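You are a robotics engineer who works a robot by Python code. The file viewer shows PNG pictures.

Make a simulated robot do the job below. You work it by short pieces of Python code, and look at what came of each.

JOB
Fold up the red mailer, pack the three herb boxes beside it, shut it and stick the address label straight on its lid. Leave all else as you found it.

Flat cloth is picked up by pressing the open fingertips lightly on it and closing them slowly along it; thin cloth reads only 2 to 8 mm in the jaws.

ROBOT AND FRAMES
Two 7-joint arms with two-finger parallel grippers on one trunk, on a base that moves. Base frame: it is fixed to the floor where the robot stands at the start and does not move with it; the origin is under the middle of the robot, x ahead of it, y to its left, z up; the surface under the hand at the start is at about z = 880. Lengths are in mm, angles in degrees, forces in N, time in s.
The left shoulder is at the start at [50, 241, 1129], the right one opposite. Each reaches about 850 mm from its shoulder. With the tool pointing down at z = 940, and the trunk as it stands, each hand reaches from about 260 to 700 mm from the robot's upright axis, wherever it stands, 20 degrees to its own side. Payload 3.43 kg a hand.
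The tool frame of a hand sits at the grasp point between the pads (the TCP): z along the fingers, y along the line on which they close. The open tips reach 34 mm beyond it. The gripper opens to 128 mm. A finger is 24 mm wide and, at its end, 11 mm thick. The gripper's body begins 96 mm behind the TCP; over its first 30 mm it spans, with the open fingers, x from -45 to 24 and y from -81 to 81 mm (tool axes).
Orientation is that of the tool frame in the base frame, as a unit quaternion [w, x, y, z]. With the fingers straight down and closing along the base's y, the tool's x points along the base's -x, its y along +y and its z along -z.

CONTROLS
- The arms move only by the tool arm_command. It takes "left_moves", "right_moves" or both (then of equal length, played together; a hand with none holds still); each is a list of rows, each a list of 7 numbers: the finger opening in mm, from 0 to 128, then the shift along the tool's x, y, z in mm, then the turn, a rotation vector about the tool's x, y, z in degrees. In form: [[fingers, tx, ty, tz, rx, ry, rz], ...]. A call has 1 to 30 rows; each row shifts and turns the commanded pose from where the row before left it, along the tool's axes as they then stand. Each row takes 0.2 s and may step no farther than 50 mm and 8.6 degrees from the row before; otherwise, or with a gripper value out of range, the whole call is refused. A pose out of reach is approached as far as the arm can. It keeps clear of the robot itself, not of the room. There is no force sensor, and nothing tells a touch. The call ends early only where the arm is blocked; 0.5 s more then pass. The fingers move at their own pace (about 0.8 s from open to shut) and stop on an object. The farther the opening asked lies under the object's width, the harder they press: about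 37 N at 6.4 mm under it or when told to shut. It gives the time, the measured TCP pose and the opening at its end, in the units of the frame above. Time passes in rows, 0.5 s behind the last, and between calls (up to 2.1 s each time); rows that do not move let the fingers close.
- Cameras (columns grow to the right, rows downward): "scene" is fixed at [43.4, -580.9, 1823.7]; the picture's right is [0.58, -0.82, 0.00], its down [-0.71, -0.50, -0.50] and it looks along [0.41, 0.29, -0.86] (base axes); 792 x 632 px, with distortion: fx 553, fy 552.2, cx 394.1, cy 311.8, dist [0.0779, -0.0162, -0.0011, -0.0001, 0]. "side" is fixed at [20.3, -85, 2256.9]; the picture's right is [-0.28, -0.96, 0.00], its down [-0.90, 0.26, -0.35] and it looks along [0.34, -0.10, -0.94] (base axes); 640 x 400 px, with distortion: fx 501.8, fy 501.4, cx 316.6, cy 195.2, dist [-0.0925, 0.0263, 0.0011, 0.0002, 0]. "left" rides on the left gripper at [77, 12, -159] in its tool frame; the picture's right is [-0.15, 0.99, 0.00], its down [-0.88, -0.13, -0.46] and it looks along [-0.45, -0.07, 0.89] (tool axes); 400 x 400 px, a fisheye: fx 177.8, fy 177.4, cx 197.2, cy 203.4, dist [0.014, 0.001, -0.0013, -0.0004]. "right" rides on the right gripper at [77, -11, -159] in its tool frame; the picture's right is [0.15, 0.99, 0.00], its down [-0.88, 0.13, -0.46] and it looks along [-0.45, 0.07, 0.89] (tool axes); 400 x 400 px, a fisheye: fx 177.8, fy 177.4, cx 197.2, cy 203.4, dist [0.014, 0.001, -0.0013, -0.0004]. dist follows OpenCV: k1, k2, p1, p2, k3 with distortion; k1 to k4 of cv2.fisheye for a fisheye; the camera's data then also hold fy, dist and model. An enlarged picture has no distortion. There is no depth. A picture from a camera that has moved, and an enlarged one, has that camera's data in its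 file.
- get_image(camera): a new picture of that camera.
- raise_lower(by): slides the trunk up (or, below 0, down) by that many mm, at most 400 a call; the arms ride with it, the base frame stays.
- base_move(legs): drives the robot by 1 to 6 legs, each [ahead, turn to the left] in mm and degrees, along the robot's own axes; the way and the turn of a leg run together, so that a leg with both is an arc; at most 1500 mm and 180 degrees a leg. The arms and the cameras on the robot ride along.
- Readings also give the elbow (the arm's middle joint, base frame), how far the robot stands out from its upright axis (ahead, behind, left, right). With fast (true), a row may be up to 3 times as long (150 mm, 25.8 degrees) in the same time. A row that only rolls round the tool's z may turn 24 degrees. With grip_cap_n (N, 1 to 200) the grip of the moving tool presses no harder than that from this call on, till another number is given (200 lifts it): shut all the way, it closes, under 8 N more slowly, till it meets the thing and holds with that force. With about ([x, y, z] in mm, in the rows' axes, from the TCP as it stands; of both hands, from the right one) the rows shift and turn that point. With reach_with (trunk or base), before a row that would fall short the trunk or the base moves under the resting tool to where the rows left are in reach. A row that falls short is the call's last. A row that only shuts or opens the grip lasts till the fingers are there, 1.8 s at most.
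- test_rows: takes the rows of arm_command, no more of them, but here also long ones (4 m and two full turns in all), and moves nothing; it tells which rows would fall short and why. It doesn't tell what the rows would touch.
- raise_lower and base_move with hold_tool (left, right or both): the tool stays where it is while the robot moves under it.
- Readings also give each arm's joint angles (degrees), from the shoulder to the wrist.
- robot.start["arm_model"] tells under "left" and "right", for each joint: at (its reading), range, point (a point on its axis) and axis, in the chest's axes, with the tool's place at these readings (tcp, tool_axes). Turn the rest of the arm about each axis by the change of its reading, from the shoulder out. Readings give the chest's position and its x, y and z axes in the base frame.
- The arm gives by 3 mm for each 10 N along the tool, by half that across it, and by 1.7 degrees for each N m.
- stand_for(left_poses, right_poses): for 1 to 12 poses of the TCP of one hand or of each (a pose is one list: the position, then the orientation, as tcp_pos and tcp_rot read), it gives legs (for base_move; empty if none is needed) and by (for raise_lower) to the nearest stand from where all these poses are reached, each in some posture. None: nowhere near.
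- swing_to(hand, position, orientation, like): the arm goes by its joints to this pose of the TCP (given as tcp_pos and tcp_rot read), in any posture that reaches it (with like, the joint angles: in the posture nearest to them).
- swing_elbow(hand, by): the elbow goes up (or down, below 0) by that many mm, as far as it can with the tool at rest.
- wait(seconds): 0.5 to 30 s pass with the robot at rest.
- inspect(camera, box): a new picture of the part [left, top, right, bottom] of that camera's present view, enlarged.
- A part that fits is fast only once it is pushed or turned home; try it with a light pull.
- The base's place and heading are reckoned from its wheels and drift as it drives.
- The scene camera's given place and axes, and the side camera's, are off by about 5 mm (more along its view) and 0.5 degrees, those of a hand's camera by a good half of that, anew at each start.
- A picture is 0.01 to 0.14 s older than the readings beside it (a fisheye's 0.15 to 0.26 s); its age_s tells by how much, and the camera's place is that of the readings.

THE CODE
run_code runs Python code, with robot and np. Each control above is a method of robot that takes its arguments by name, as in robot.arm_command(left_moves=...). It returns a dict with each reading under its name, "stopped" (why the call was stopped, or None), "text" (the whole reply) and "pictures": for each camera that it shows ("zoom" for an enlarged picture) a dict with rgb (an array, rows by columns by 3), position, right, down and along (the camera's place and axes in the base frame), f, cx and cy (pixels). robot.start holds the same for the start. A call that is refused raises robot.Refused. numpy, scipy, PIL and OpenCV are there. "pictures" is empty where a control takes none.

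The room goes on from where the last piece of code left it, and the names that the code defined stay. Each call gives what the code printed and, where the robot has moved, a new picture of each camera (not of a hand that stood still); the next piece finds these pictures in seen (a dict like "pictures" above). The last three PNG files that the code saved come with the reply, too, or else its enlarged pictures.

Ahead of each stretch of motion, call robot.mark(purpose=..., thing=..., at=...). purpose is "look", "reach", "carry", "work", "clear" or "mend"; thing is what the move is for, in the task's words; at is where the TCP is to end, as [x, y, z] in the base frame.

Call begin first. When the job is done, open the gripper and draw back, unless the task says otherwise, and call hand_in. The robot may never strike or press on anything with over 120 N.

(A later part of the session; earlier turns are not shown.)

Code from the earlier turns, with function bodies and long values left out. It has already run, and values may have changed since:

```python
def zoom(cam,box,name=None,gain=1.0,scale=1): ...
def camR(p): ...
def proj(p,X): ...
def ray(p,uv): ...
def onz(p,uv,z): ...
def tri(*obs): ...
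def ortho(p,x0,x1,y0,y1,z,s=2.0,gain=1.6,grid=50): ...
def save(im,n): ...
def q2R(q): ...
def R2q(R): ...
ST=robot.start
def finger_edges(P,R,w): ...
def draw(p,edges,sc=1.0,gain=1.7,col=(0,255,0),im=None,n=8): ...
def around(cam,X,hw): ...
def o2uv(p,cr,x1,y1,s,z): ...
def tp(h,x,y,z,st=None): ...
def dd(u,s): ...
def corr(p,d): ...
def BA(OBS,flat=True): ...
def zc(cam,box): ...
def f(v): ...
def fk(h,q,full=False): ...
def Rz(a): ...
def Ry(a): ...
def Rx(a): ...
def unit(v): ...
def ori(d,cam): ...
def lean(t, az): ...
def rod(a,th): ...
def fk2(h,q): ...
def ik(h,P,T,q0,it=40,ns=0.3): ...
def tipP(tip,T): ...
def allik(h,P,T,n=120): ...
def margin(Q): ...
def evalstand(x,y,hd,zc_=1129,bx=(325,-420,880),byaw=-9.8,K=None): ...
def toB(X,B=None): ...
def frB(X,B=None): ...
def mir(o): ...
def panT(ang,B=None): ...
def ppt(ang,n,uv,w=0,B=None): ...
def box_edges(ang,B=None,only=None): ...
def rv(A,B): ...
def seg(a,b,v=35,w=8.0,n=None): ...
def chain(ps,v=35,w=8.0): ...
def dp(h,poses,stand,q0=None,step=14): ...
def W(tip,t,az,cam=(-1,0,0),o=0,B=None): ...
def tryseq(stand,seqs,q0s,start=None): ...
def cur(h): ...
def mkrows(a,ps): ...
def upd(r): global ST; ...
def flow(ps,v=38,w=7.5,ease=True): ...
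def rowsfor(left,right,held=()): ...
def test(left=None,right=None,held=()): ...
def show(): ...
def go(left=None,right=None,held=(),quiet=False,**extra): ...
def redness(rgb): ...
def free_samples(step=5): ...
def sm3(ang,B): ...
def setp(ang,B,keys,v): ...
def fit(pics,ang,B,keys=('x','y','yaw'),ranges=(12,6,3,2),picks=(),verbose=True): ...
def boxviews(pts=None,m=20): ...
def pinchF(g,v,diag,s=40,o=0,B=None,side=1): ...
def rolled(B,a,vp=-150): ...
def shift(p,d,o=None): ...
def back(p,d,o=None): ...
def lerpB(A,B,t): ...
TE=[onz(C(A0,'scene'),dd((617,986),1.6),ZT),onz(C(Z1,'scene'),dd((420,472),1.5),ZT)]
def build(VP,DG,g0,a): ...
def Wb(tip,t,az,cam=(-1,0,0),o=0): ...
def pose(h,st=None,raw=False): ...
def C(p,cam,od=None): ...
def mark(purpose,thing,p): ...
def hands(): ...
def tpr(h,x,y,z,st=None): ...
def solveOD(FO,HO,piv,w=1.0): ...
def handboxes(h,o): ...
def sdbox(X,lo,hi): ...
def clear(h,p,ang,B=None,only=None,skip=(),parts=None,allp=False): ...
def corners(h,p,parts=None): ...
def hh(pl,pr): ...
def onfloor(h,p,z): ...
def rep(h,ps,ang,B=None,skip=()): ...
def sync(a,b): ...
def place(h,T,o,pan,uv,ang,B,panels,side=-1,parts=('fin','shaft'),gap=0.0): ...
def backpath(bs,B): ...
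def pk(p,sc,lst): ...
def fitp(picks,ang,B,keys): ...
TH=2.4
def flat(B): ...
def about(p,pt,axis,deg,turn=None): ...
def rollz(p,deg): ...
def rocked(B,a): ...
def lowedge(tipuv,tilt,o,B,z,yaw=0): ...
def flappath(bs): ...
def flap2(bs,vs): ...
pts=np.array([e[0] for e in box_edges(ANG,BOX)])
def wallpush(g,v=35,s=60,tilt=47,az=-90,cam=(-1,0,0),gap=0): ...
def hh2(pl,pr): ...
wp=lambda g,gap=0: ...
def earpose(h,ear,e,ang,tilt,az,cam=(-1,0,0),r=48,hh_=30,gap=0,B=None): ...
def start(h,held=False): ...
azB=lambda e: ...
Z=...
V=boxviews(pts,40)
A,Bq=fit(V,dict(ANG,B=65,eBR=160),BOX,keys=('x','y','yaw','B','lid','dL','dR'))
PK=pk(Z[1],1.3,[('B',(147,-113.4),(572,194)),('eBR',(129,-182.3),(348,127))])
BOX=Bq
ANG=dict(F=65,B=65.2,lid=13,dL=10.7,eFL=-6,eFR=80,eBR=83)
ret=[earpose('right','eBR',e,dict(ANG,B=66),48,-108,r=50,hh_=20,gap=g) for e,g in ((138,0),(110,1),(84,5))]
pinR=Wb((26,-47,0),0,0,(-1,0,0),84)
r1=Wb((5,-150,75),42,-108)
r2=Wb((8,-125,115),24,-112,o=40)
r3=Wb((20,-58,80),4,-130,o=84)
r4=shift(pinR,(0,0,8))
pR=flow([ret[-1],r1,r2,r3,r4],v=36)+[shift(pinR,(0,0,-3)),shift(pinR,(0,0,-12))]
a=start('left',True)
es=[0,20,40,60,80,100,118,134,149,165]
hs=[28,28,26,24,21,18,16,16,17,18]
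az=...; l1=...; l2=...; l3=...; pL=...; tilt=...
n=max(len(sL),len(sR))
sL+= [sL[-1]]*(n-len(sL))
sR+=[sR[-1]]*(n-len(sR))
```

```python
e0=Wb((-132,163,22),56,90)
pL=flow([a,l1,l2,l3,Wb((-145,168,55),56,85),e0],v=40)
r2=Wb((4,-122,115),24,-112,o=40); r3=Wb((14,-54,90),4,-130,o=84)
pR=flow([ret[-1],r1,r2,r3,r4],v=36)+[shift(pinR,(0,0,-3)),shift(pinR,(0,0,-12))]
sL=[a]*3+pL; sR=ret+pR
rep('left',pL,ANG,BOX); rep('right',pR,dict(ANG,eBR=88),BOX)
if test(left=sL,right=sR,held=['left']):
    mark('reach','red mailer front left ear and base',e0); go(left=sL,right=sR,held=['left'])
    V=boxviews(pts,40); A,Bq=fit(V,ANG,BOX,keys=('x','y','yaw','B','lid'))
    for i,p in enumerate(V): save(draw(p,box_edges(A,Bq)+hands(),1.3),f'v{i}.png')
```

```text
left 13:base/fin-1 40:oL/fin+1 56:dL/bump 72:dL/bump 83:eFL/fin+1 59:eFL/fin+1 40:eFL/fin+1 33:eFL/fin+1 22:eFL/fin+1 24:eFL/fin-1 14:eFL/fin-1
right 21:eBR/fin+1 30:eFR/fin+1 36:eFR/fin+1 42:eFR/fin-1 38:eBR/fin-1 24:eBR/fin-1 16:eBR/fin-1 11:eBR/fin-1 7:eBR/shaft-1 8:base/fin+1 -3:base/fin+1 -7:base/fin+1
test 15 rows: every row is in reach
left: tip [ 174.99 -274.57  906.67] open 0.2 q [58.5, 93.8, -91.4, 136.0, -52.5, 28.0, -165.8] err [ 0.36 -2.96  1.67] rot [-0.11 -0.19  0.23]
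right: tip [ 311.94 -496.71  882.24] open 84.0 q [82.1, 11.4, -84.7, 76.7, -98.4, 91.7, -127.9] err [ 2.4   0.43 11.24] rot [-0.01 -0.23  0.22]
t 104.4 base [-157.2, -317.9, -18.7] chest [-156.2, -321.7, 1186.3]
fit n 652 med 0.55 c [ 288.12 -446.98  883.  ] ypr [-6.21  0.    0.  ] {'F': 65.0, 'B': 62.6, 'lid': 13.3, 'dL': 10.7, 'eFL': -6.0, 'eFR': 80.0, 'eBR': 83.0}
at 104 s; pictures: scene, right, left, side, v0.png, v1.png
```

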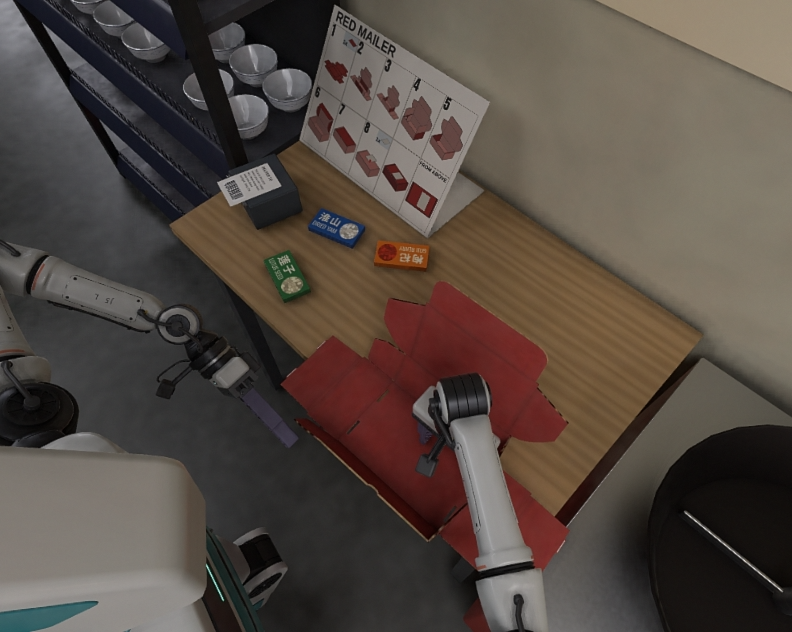

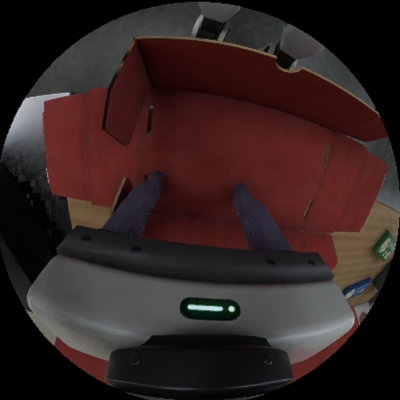

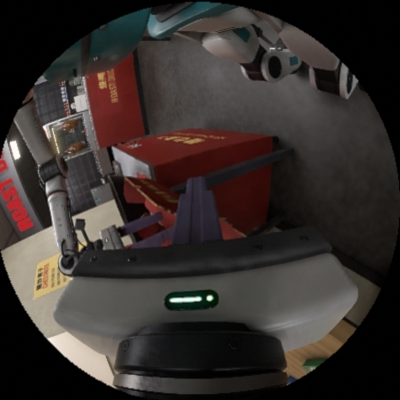

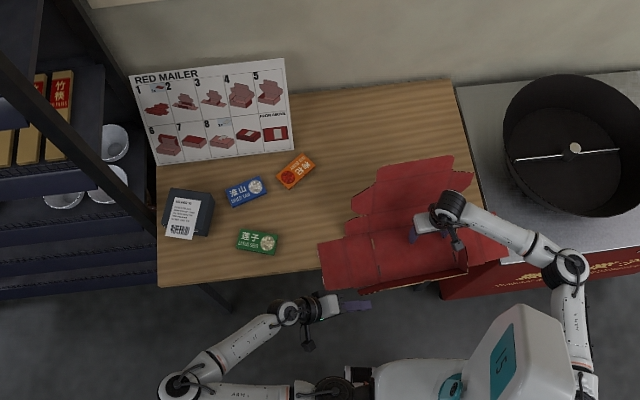

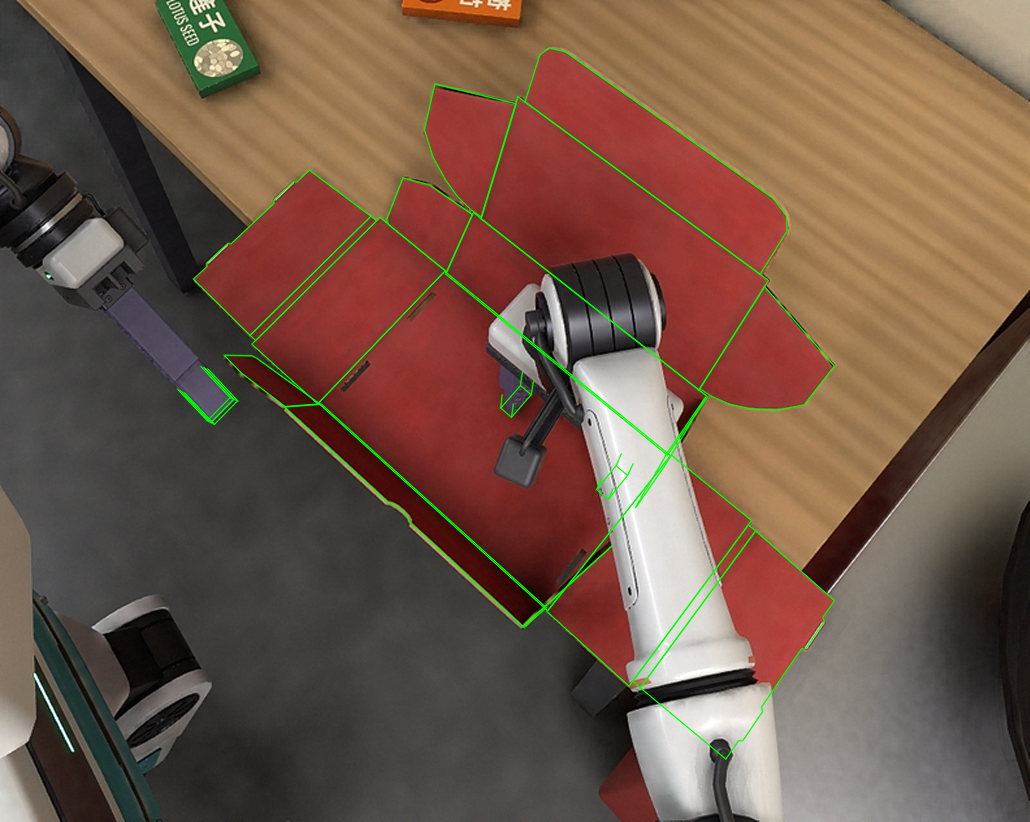

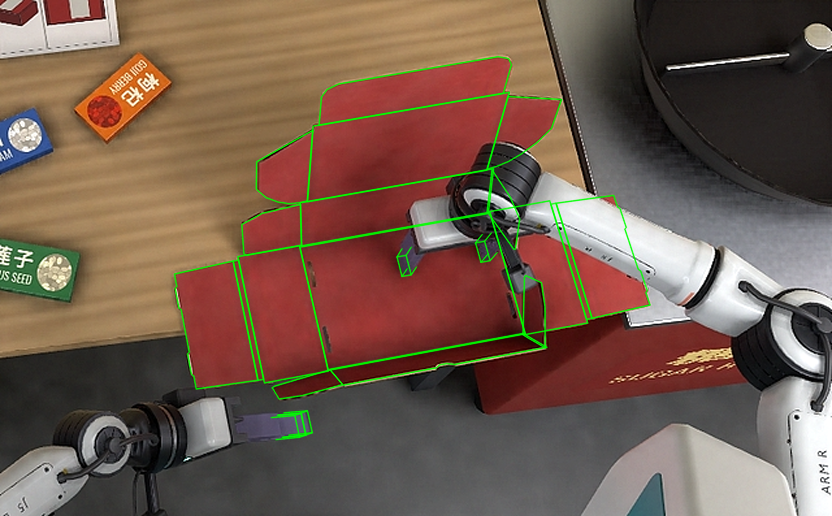

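```python
BOX=Bq; ANG.update(B=62.6,lid=13.3)
ep=[Wb((-106,163,23),56,90)]+[earpose('left','eFL',e,dict(ANG,F=75 if e<70 else (72 if e<125 else 65)),56-e/165*6,90,r=50,hh_=h_) for e,h_ in zip([20,40,60,80,100,118,134,150,168],hs[1:])]
ret=[earpose('left','eFL',e,dict(ANG,F=65),50,90,r=50,hh_=20,gap=g) for e,g in ((138,0),(110,1),(82,6))]
azB=lambda e:88+e/160*14
k=0.3; cmf=lambda e:(-1,-k*0.7*(1-e/170),k*0.7*(1-e/170))
e0=Wb((128,163,24),50,88,cmf(0))
w1=Wb((15,184,42),50,90,cmf(90)); w2=Wb((75,214,38),50,89,cmf(0)); w3=Wb((122,198,30),50,88,cmf(0))
pL=flow([ret[-1],w1,w2,w3,e0],v=38)
rep('left',pL,dict(ANG,eFL=85),BOX)
ep2=[Wb((102,163,24),50,88,cmf(0))]+[earpose('left','eBL',e,dict(ANG,B=74 if e<70 else (71 if e<125 else 63)),50,azB(e),cmf(e),r=50,hh_=h_) for e,h_ in zip([20,40,60,80,100,118,134,150,168],hs[1:])]
print([toB(p[0]).round(0) for p in ep2]); rep('left',ep2,[dict(ANG,eFL=85,eBL=e,B=76 if e<100 else 66) for e in es],BOX,skip=('eBL','oL','base')); print([hh2(p,pinR) for p in ep2[-2:]])
if test(left=ep+ret+pL) and test(left=ep+ret+pL+ep2):
    mark('work','red mailer front left ear',ep[-1]); go(left=ep+ret,quiet=True)
    mark('reach','red mailer back left ear',e0); go(left=pL)
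    V=boxviews(pts,40); A,Bq=fit(V,dict(ANG,eFL=83),BOX,keys=('x','y','yaw','B','lid'))
    for i,p in enumerate(V): save(draw(p,box_edges(A,Bq)+hands(),1.3),f'v{i}.png')
```

```text
left 29:eFL/fin-1 32:oL/fin+1 30:iL/fin+1 22:eBL/fin-1 16:eBL/fin-1 16:eBL/fin+1
[array([102., 163.,  24.]), array([ 79., 165.,  27.]), array([ 62., 162.,  29.]), array([ 47., 151.,  32.]), array([ 37., 134.,  34.]), array([ 33., 112.,  32.]), array([34., 98., 30.]), array([44., 86., 32.]), array([52., 75., 29.]), array([63., 67., 25.])]
left 32:sL/fin+1 25:sL/fin+1 27:sL/fin+1 36:sL/fin+1 32:dL/body 32:eFL/fin+1 32:eFL/fin+1 27:B/fin+1 18:B/fin+1 7:B/fin+1
[(55, 'fin-1', 'shaft+1'), (50, 'fin-1', 'shaft+1')]
test 19 rows: every row is in reach
test 29 rows: every row is in reach
left: tip [ 432.97 -298.83  903.59] open 0.2 q [76.1, 57.1, -88.6, 76.2, -44.8, 59.4, -150.8] err [-0.02 -0.05 -3.41] rot [ 0.05 -0.13 -0.38]
right: tip [ 312.04 -496.61  882.24] open 84.0 q [82.3, 11.4, -84.6, 76.8, -98.3, 91.9, -127.9] err [ 2.5   0.53 11.24] rot [-0.01 -0.23  0.22]
t 109.8 base [-157.2, -317.9, -18.7] chest [-155.2, -321.1, 1183.3]
fit n 585 med 0.44 c [ 287.85 -446.83  883.  ] ypr [-6.19  0.    0.  ] {'F': 65.0, 'B': 62.6, 'lid': 13.2, 'dL': 10.7, 'eFL': 83.0, 'eFR': 80.0, 'eBR': 83.0}
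at 110 s; pictures: scene, left, side, v0.png, v1.png
```

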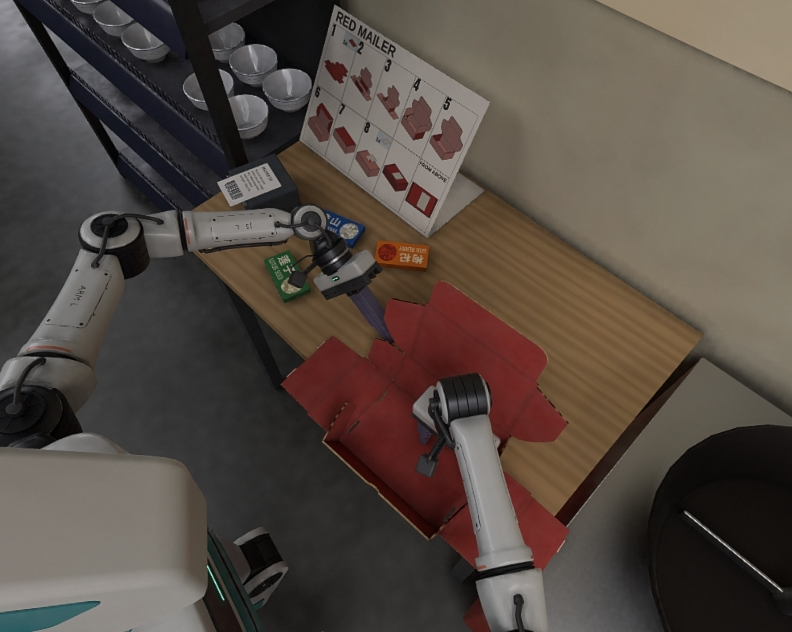

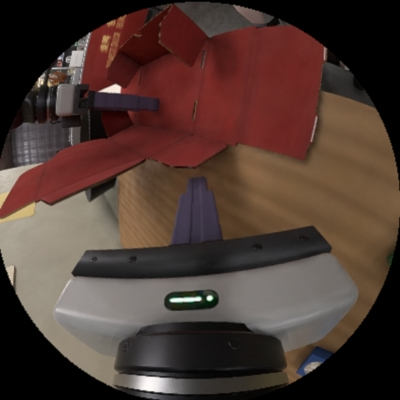

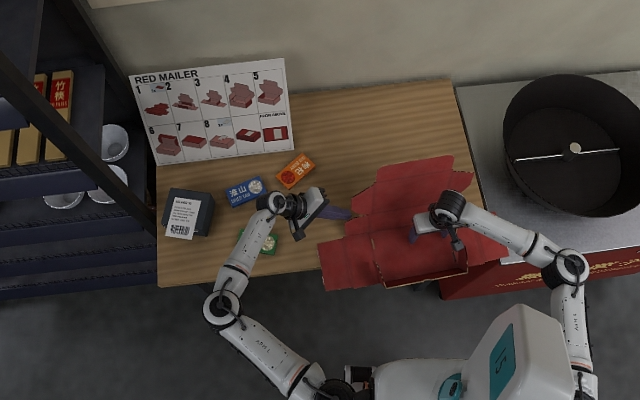

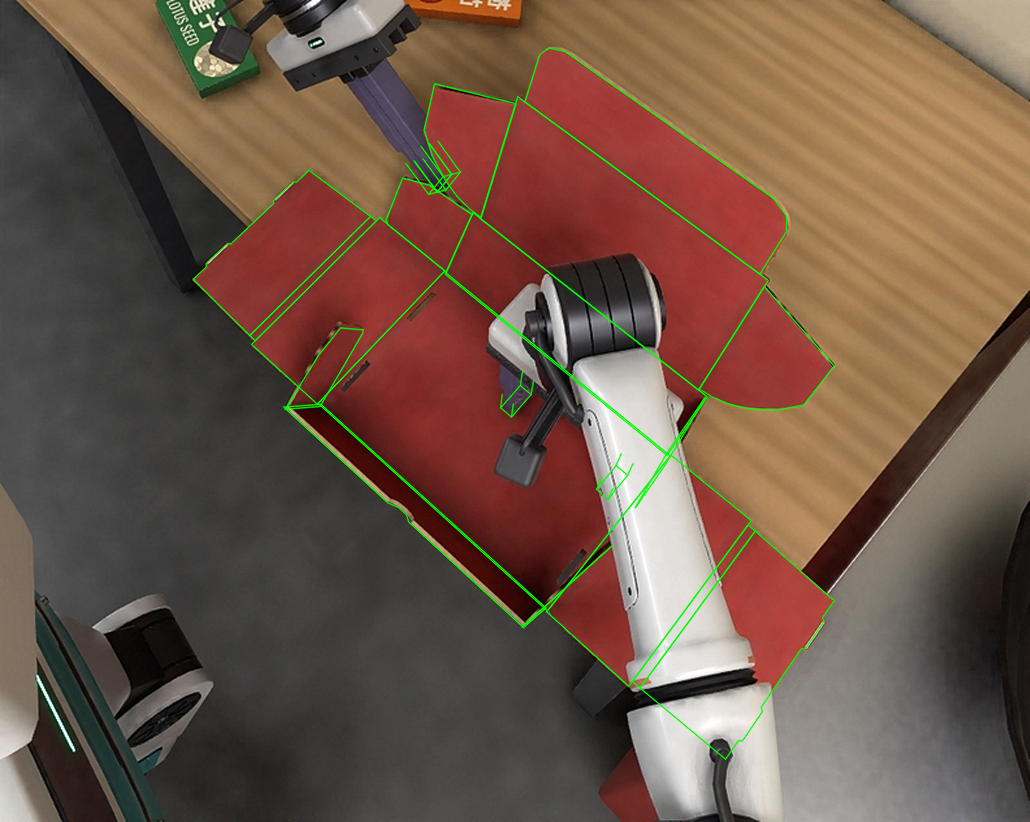

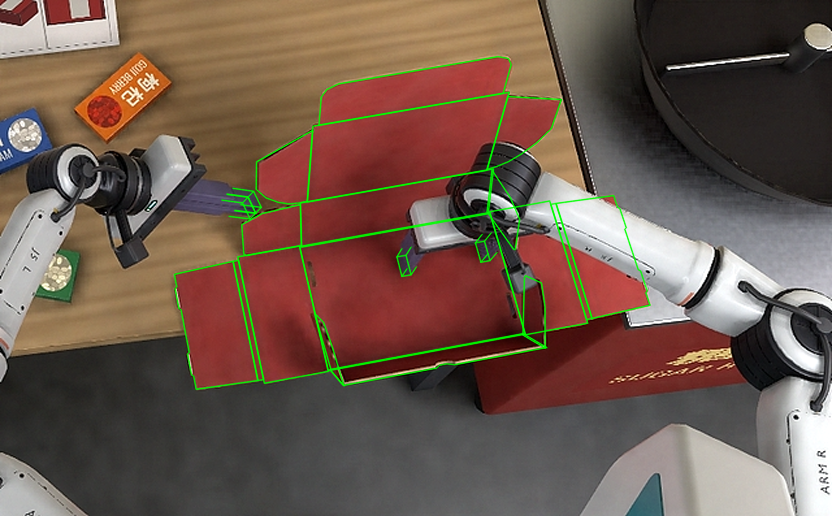

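```python
BOX=Bq; ANG.update(eFL=81)
ep2=[Wb((102,163,26),50,88,cmf(0))]+[earpose('left','eBL',e,dict(ANG,B=73 if e<70 else (70 if e<125 else 62)),50,azB(e),cmf(e),r=50,hh_=h_) for e,h_ in zip([20,40,60,80,100,118,134,150,168],hs[1:])]
ret=[earpose('left','eBL',e,dict(ANG,B=63),50,az_,r=50,hh_=20,gap=g) for e,g,az_ in ((138,0,100),(110,1,96),(82,6,92))]
def wallpose(h,th,ph,u,uvv,tilt,az=None,o=0,gap=0,ang=None,B=None):
    S='L' if h=='left' else 'R'; sv=1 if h=='left' else -1; B=B or BOX
    a=dict(ang or ANG); a.update({'o'+S:th,'s'+S:ph/2,'i'+S:ph/2})
    T=W((0,0,0),tilt,sv*(az or 90),(-1,0,0),0,B)[1]
    return place(h,T,o,'i'+S,(u,sv*uvv),a,B,['i'+S],gap=gap),a
s0=Wb((-27,288,-17),52,90)
pL=flow([ret[-1],Wb((0,200,38),51,90),Wb((-22,278,22),52,90),Wb((-27,294,-4),52,90),s0],v=42)
rep('left',pL,dict(ANG,eBL=83),BOX)
ph1=[wallpose('left',*x) for x in [(2,2,-27,259,52),(10,7,-25,256,52),(22,12,-20,252,51),(36,14,-14,248,49),(50,14,-8,245,46),(64,15,-3,242,43),(78,15,0,241,40),(92,16,0,240,37)]]
print([toB(p[0]).round(0) for p,_ in ph1]); rep('left',[p for p,_ in ph1],[a for _,a in ph1],BOX,skip=('iL',))
def tableclear(h,p):
    X=corners(h,p); e0_,e1_=np.array(TE[0][:2]),np.array(TE[1][:2]); n=unit(np.r_[(e1_-e0_)[1],-(e1_-e0_)[0]])
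    d=(X[:,:2]-e0_)@n; z=X[:,2]-880.6
    return round(float(np.min(np.where(d>0,z,np.where(z>0,np.hypot(d,z),-d)))))
print([tableclear('left',p) for p in pL+[p for p,_ in ph1]])
if test(left=ep2+ret+pL+[p for p,_ in ph1]):
    mark('work','red mailer back left ear',ep2[-1]); go(left=ep2+ret,quiet=True)
    mark('reach','red mailer left side wall',s0); go(left=pL)
    V=boxviews(pts,40); A,Bq=fit(V,dict(ANG,eBL=83),BOX,keys=('x','y','yaw','B','lid'))
    for i,p in enumerate(V): save(draw(p,box_edges(A,Bq)+hands(),1.3),f'v{i}.png')
    print(toB(cur('left')[0],Bq))
```

```text
left 27:eBL/fin-1 29:sL/fin+1 28:iL/fin+1 19:iL/fin+1 21:iL/fin-1 13:iL/fin-1
[array([-27., 260., -15.]), array([-25., 257.,  14.]), array([-20., 244.,  49.]), array([-14., 223.,  79.]), array([ -8., 198., 100.]), array([ -3., 169., 115.]), array([ -0., 138., 123.]), array([ -0., 105., 123.])]
left 57:sL/fin-1 55:sL/fin-1 54:sL/fin-1 52:sL/fin-1 49:sL/fin+1 44:sL/fin+1 40:sL/fin+1 36:sL/fin+1
[32, 32, 30, 23, 18, 18, 16, 17, 44, 73, 94, 110, 118, 119]
test 27 rows: every row is in reach
left: tip [ 291.32 -157.14  863.81] open 0.2 q [-10.8, 46.5, 19.7, 103.7, -80.4, 90.5, -163.8] err [-0.76  0.46 -2.19] rot [-0.2  -0.06 -0.07]
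right: tip [ 312.24 -496.51  882.24] open 84.0 q [82.2, 11.3, -84.7, 76.7, -98.4, 91.7, -128.0] err [ 2.7   0.63 11.24] rot [-0.01 -0.23  0.22]
t 116.7 base [-157.2, -317.9, -18.7] chest [-155.7, -320.1, 1184.6]
fit n 597 med 0.37 c [ 287.88 -446.9   883.  ] ypr [-6.18  0.    0.  ] {'F': 65.0, 'B': 62.5, 'lid': 13.1, 'dL': 10.7, 'eFL': 81.0, 'eFR': 80.0, 'eBR': 83.0, 'eBL': 83.0}
[-27.78 288.45 -19.19]
at 117 s; pictures: scene, left, side, v0.png, v1.png
```

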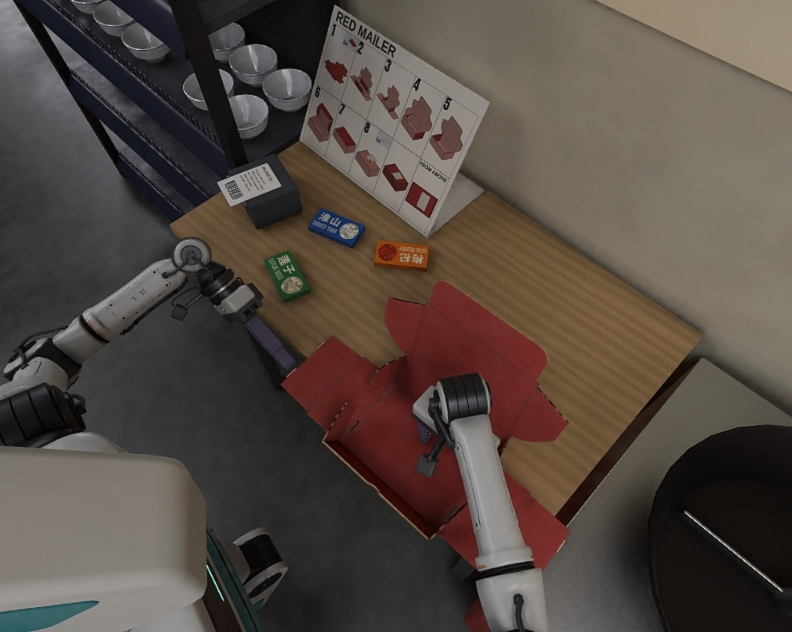

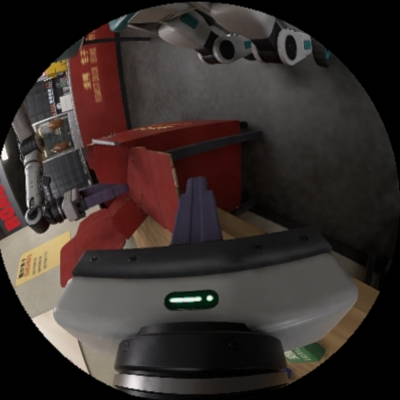

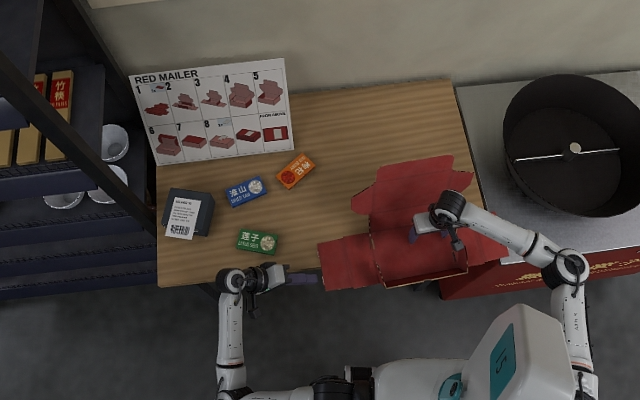

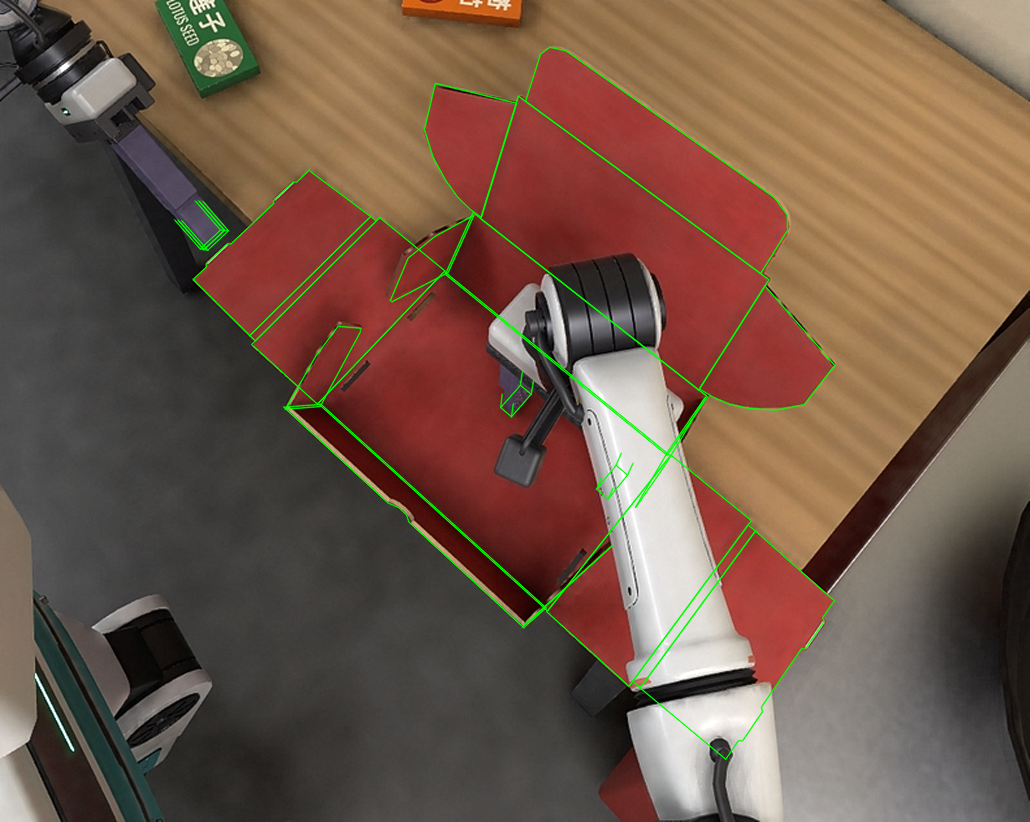

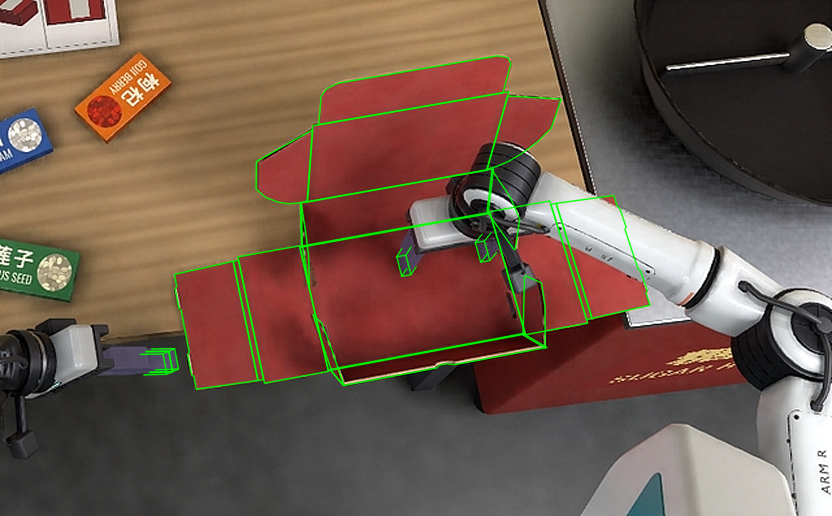

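```python
BOX=Bq; ANG.update(eBL=83); print(ST['left_elbow'],ST['right_elbow'])
ph1=[wallpose('left',*x) for x in [(2,2,-27,259,52),(10,7,-25,256,52),(22,12,-20,252,51),(36,14,-14,248,49),(50,14,-8,245,46),(64,15,-3,242,43),(78,15,0,241,40),(93,17,0,240,37)]]
P1=[p for p,_ in ph1]
if test(left=P1):
    mark('work','red mailer left side wall',P1[-1]); go(left=P1); print(ST['left_elbow'])
    A=ph1[-1][1]
    Z=[zc('side',[330,170,450,300]),zc('scene',[300,300,450,470]),C(robot.get_image(camera='right')['pictures']['right'],'right')]
    for i,p in enumerate(Z): save(draw(p,box_edges(A,BOX,only=['oL','sL','iL','eFL','eBL'])+hands(),(1.3,1.3,2.4)[i]),f'v{i}.png')
```

```text
[26.6, 111.7, 976.4] [92.6, -703.2, 1145.3]
test 8 rows: every row is in reach
left: tip [ 298.21 -345.81 1006.32] open 0.2 q [46.3, 41.3, -24.7, 116.2, -93.4, 97.0, -111.6] err [-0.6   0.12  0.62] rot [-0.47  0.03  0.31]
right: tip [ 312.24 -496.51  882.24] open 84.1 q [82.2, 11.4, -84.7, 76.7, -98.4, 91.7, -128.0] err [ 2.7   0.63 11.24] rot [-0.01 -0.23  0.22]
t 118.8 base [-157.2, -317.9, -18.7] chest [-155.8, -319.8, 1184.6]
[212.8, 19.5, 1032.8]
at 119 s; pictures: scene, left, side, v0.png, v1.png, v2.png
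```

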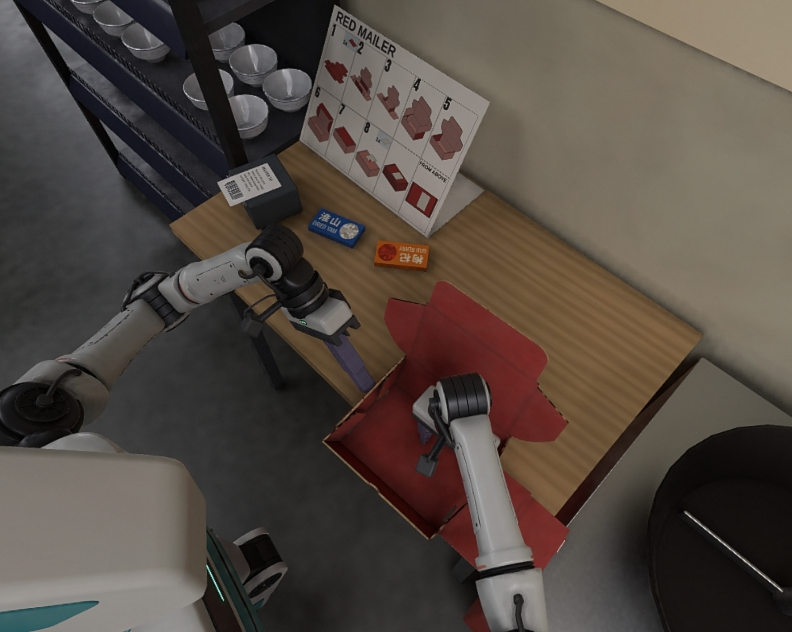

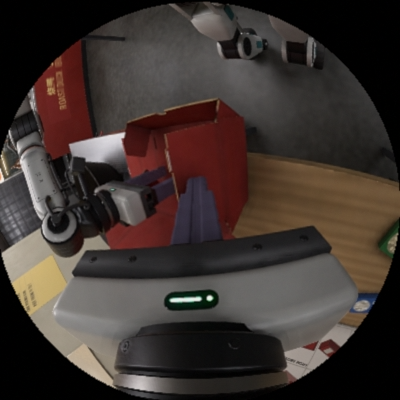

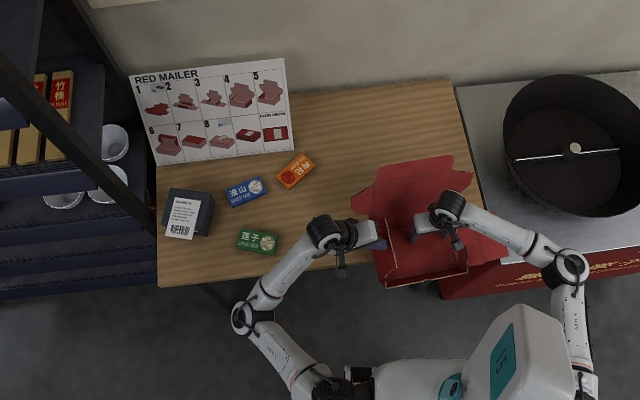

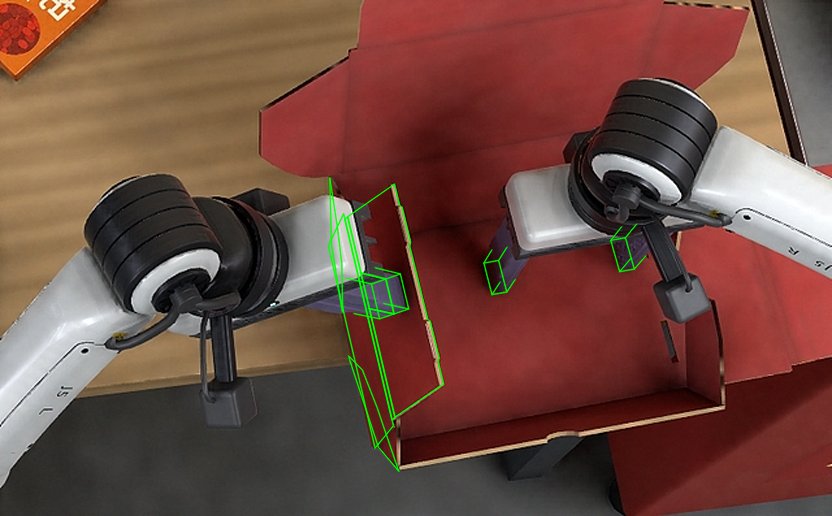

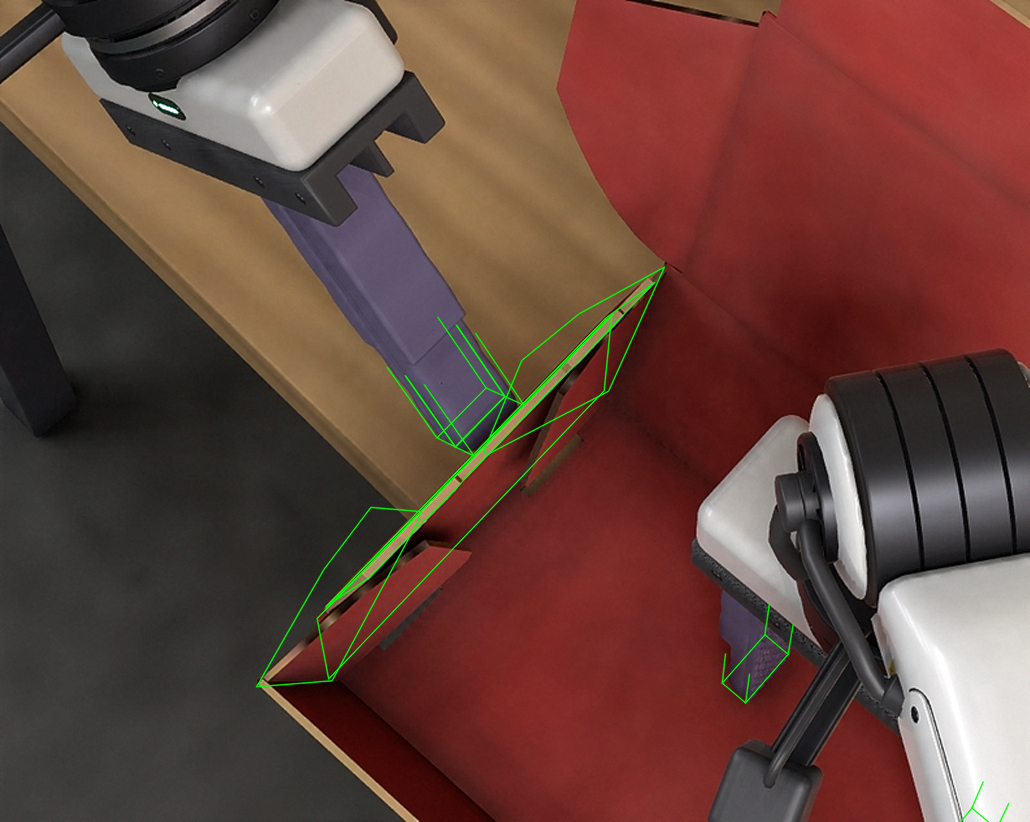

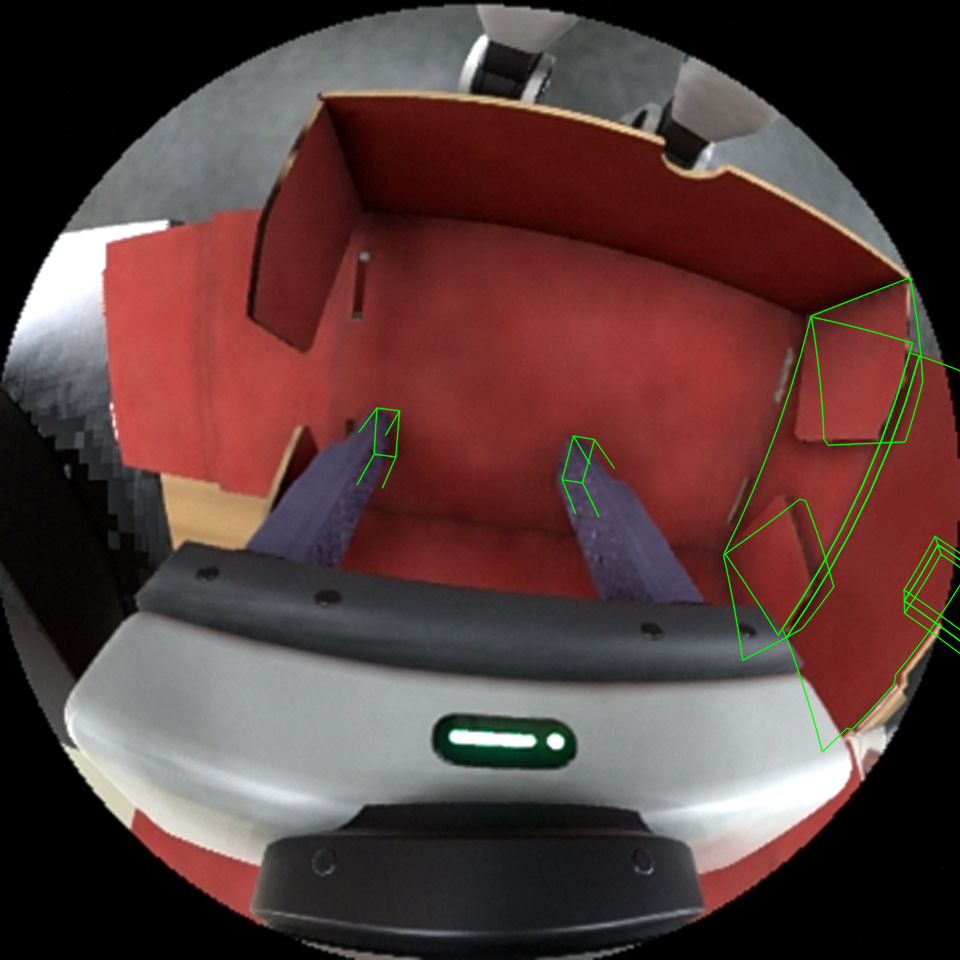

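```python
def bpose(h,th,ph,r,t,o,u=0,push=0,B=None,back_=0):
    "inner finger's tip on the inner wall's outer face, r from its crease"
    S='L' if h=='left' else 'R'; sv=1 if h=='left' else -1; B=B or BOX
    a=dict(ANG); a.update({'o'+S:th,'s'+S:ph/2,'i'+S:ph/2})
    R,tt=panT(a,B)['i'+S]; X=R@np.array([u,sv*(196+r),-TH])+tt; n=-R[:,2]
    T=B['R']@Ry(-back_)@ori(lean(t,sv*90),(-1,0,0)); y=T[:,1]*np.sign(T[:,1]@B['R'][:,1]*sv)
    return (X+n*(5.5*abs(n@y)+12*abs(n@T[:,0])-push)+y*(o/2+5.5),T,o),a
seq=[(99,21,48,36,18),(101,33,48,34,44),(101,47,47,32,62),(100,61,47,30,70),(99,75,46,27,72),(97,87,46,25,72)]
ph2=[bpose('left',*x) for x in seq]; P2=[p for p,_ in ph2]
print([toB(p[0]).round(0) for p in P2]); rep('left',P2,[a for _,a in ph2],BOX); rep('left',P2,[a for _,a in ph2],BOX,skip=('iL',))
print([round(clear('right',cur('right'),a,BOX,only=['iL'])[0]) for _,a in ph2],[hh2(p,cur('right'))[0] for p in P2])
def lead(ps): return [(p[0],p[1],(p[2]+q[2])/2) for p,q in zip(ps,ps[1:]+ps[-1:])]
if test(left=lead(P2)):
    mark('work','red mailer left inner wall',P2[-1]); go(left=lead(P2)); print(ST['left_elbow'])
    A=ph2[-1][1]
    Z=[zc('side',[330,170,450,300]),zc('scene',[300,330,450,490]),C(robot.get_image(camera='right')['pictures']['right'],'right')]
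    for i,p in enumerate(Z): save(draw(p,box_edges(A,BOX,only=['oL','sL','iL'])+hands(),(1.3,1.3,2.4)[i]),f'v{i}.png')
```

```text
[array([ -0.,  92., 113.]), array([-0., 90., 98.]), array([-0., 89., 83.]), array([ 0., 90., 74.]), array([-0., 91., 65.]), array([ 0., 93., 59.])]
left 0:iL/fin-1 0:iL/fin-1 0:iL/fin-1 0:iL/fin-1 0:iL/fin-1 0:iL/fin-1
left 23:sL/fin+1 11:sL/fin+1 12:oL/fin+1 10:eFL/fin+1 8:eFL/fin+1 7:eFL/fin+1
[41, 24, 21, 16, 13, 16] [54, 42, 40, 38, 37, 38]
test 6 rows: every row is in reach
left: tip [ 296.59 -360.21  951.03] open 72.5 q [47.8, 36.6, -34.3, 114.3, -103.3, 99.5, -109.3] err [-1.3  -5.69  8.54] rot [ 2.31 -0.32 -0.11]
right: tip [ 312.24 -496.51  882.24] open 84.1 q [82.2, 11.3, -84.7, 76.6, -98.5, 91.7, -128.0] err [ 2.7   0.63 11.24] rot [-0.01 -0.23  0.22]
t 120.7 base [-157.2, -317.9, -18.7] chest [-157.5, -322.0, 1184.2]
[219.9, -6.7, 1026.6]
at 121 s; pictures: scene, left, side, v0.png, v1.png, v2.png
```

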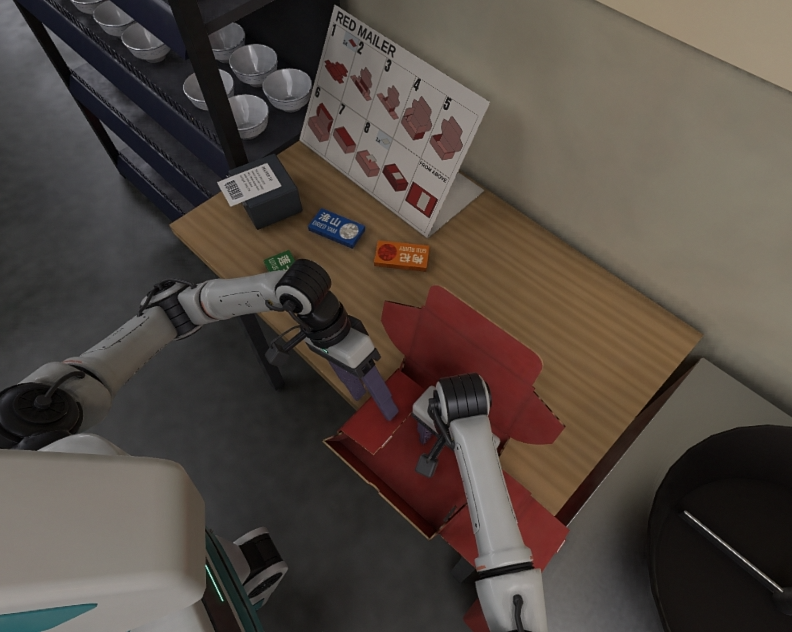

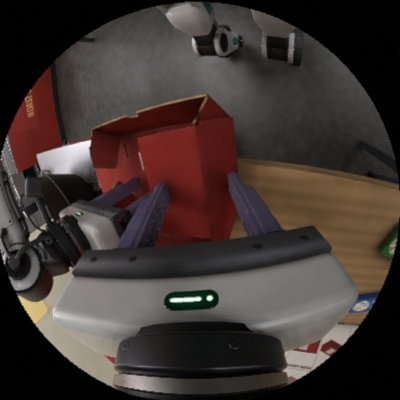

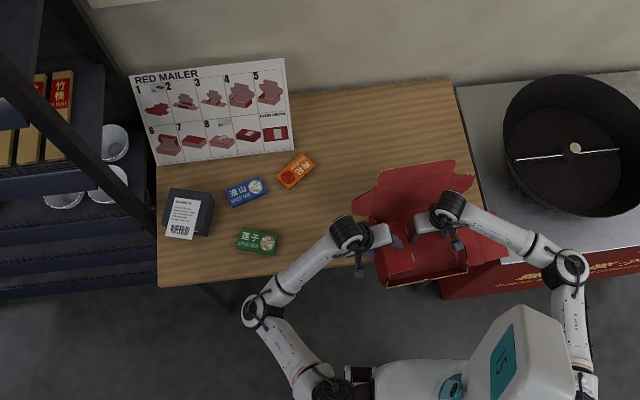

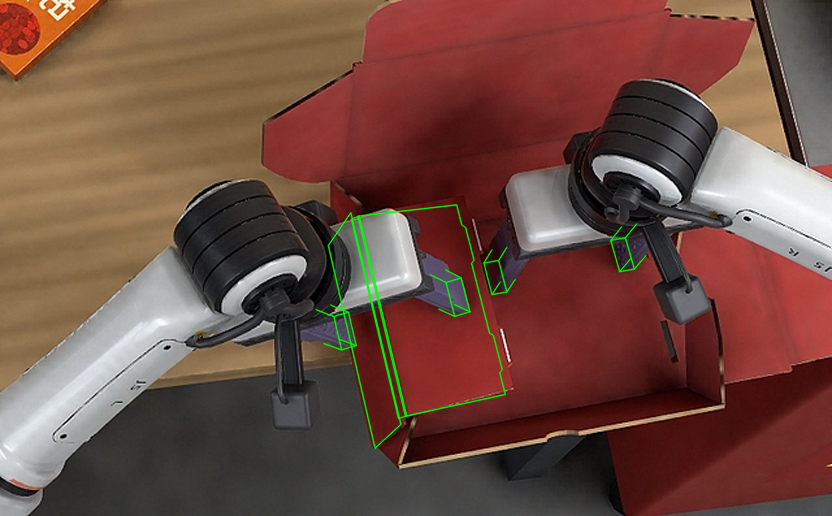

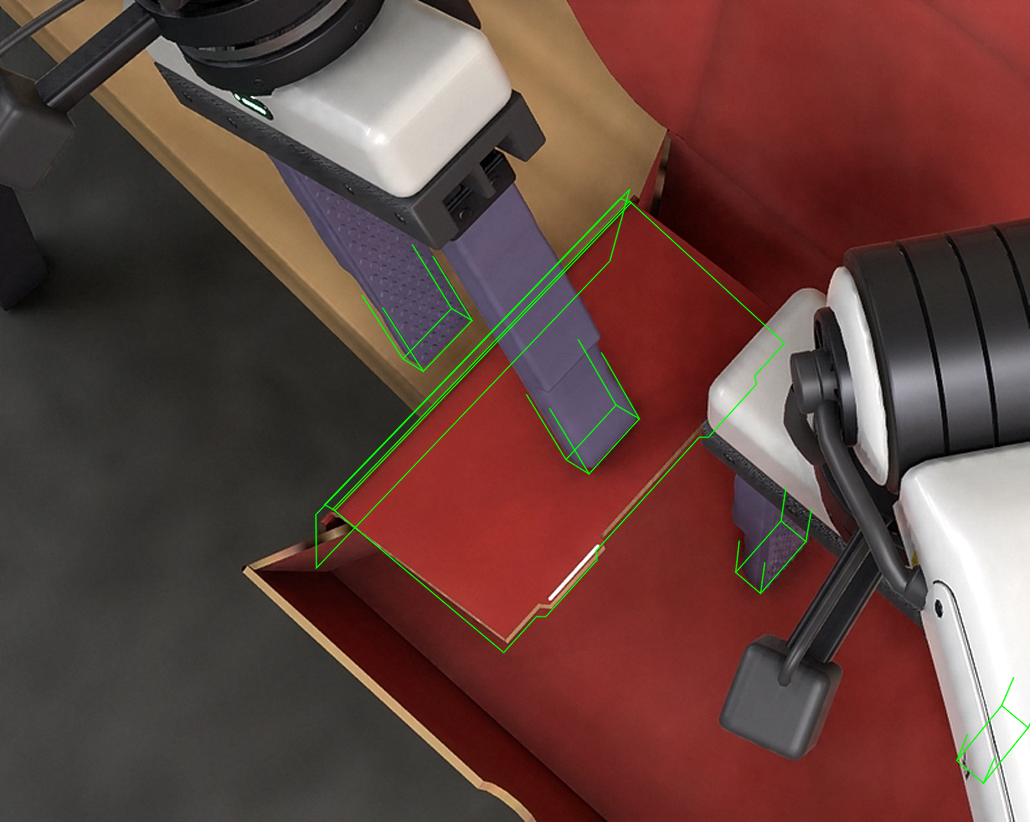

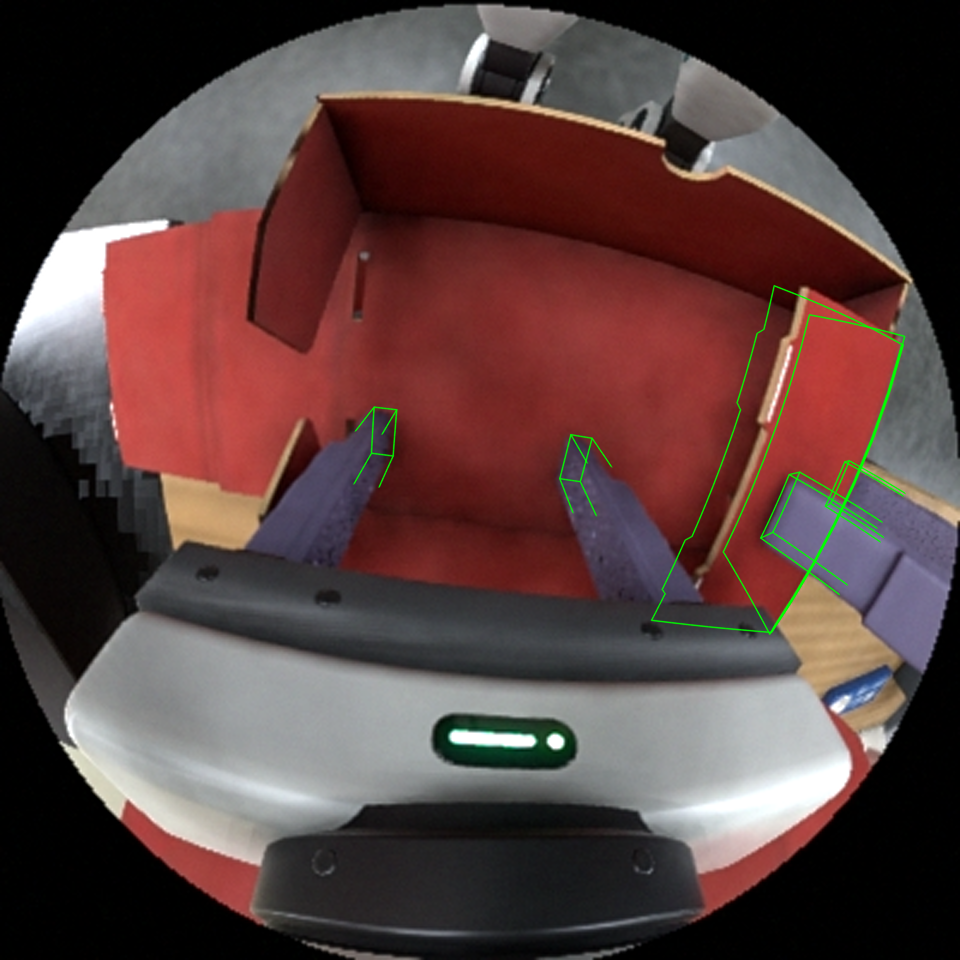

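```python
V=boxviews(pts,40); A,Bq=fit(V,dict(ANG,B=66,oL=98,sL=38,iL=38,eFL=110,eBL=110),BOX,keys=('x','y','yaw','B','lid'))
Z=[zc('scene',[315,400,375,460]),zc('scene',[370,340,430,400]),zc('left',[150,70,270,190])]
ims=[draw(p,[],1.0,1.8) for p in Z]; print([i.shape for i in ims])
save(np.hstack(ims[:2]),'v0.png'); save(draw(Z[2],[],2.2,1.8),'v1.png')
save(draw(V[1],box_edges(A,Bq,only=['F','B','eFR','eBR','lid','base']),1.6),'v2.png')
```

```text
fit n 602 med 0.58 c [ 292.  -446.3  883. ] ypr [-6.45  0.    0.  ] {'F': 65.0, 'B': 69.3, 'lid': 9.5, 'dL': 10.7, 'eFL': 110.0, 'eFR': 80.0, 'eBR': 83.0, 'eBL': 110.0, 'oL': 98.0, 'sL': 38.0, 'iL': 38.0}
[(632, 792, 3), (632, 792, 3), (400, 400, 3)]
at 121 s; pictures: v0.png, v1.png, v2.png
```

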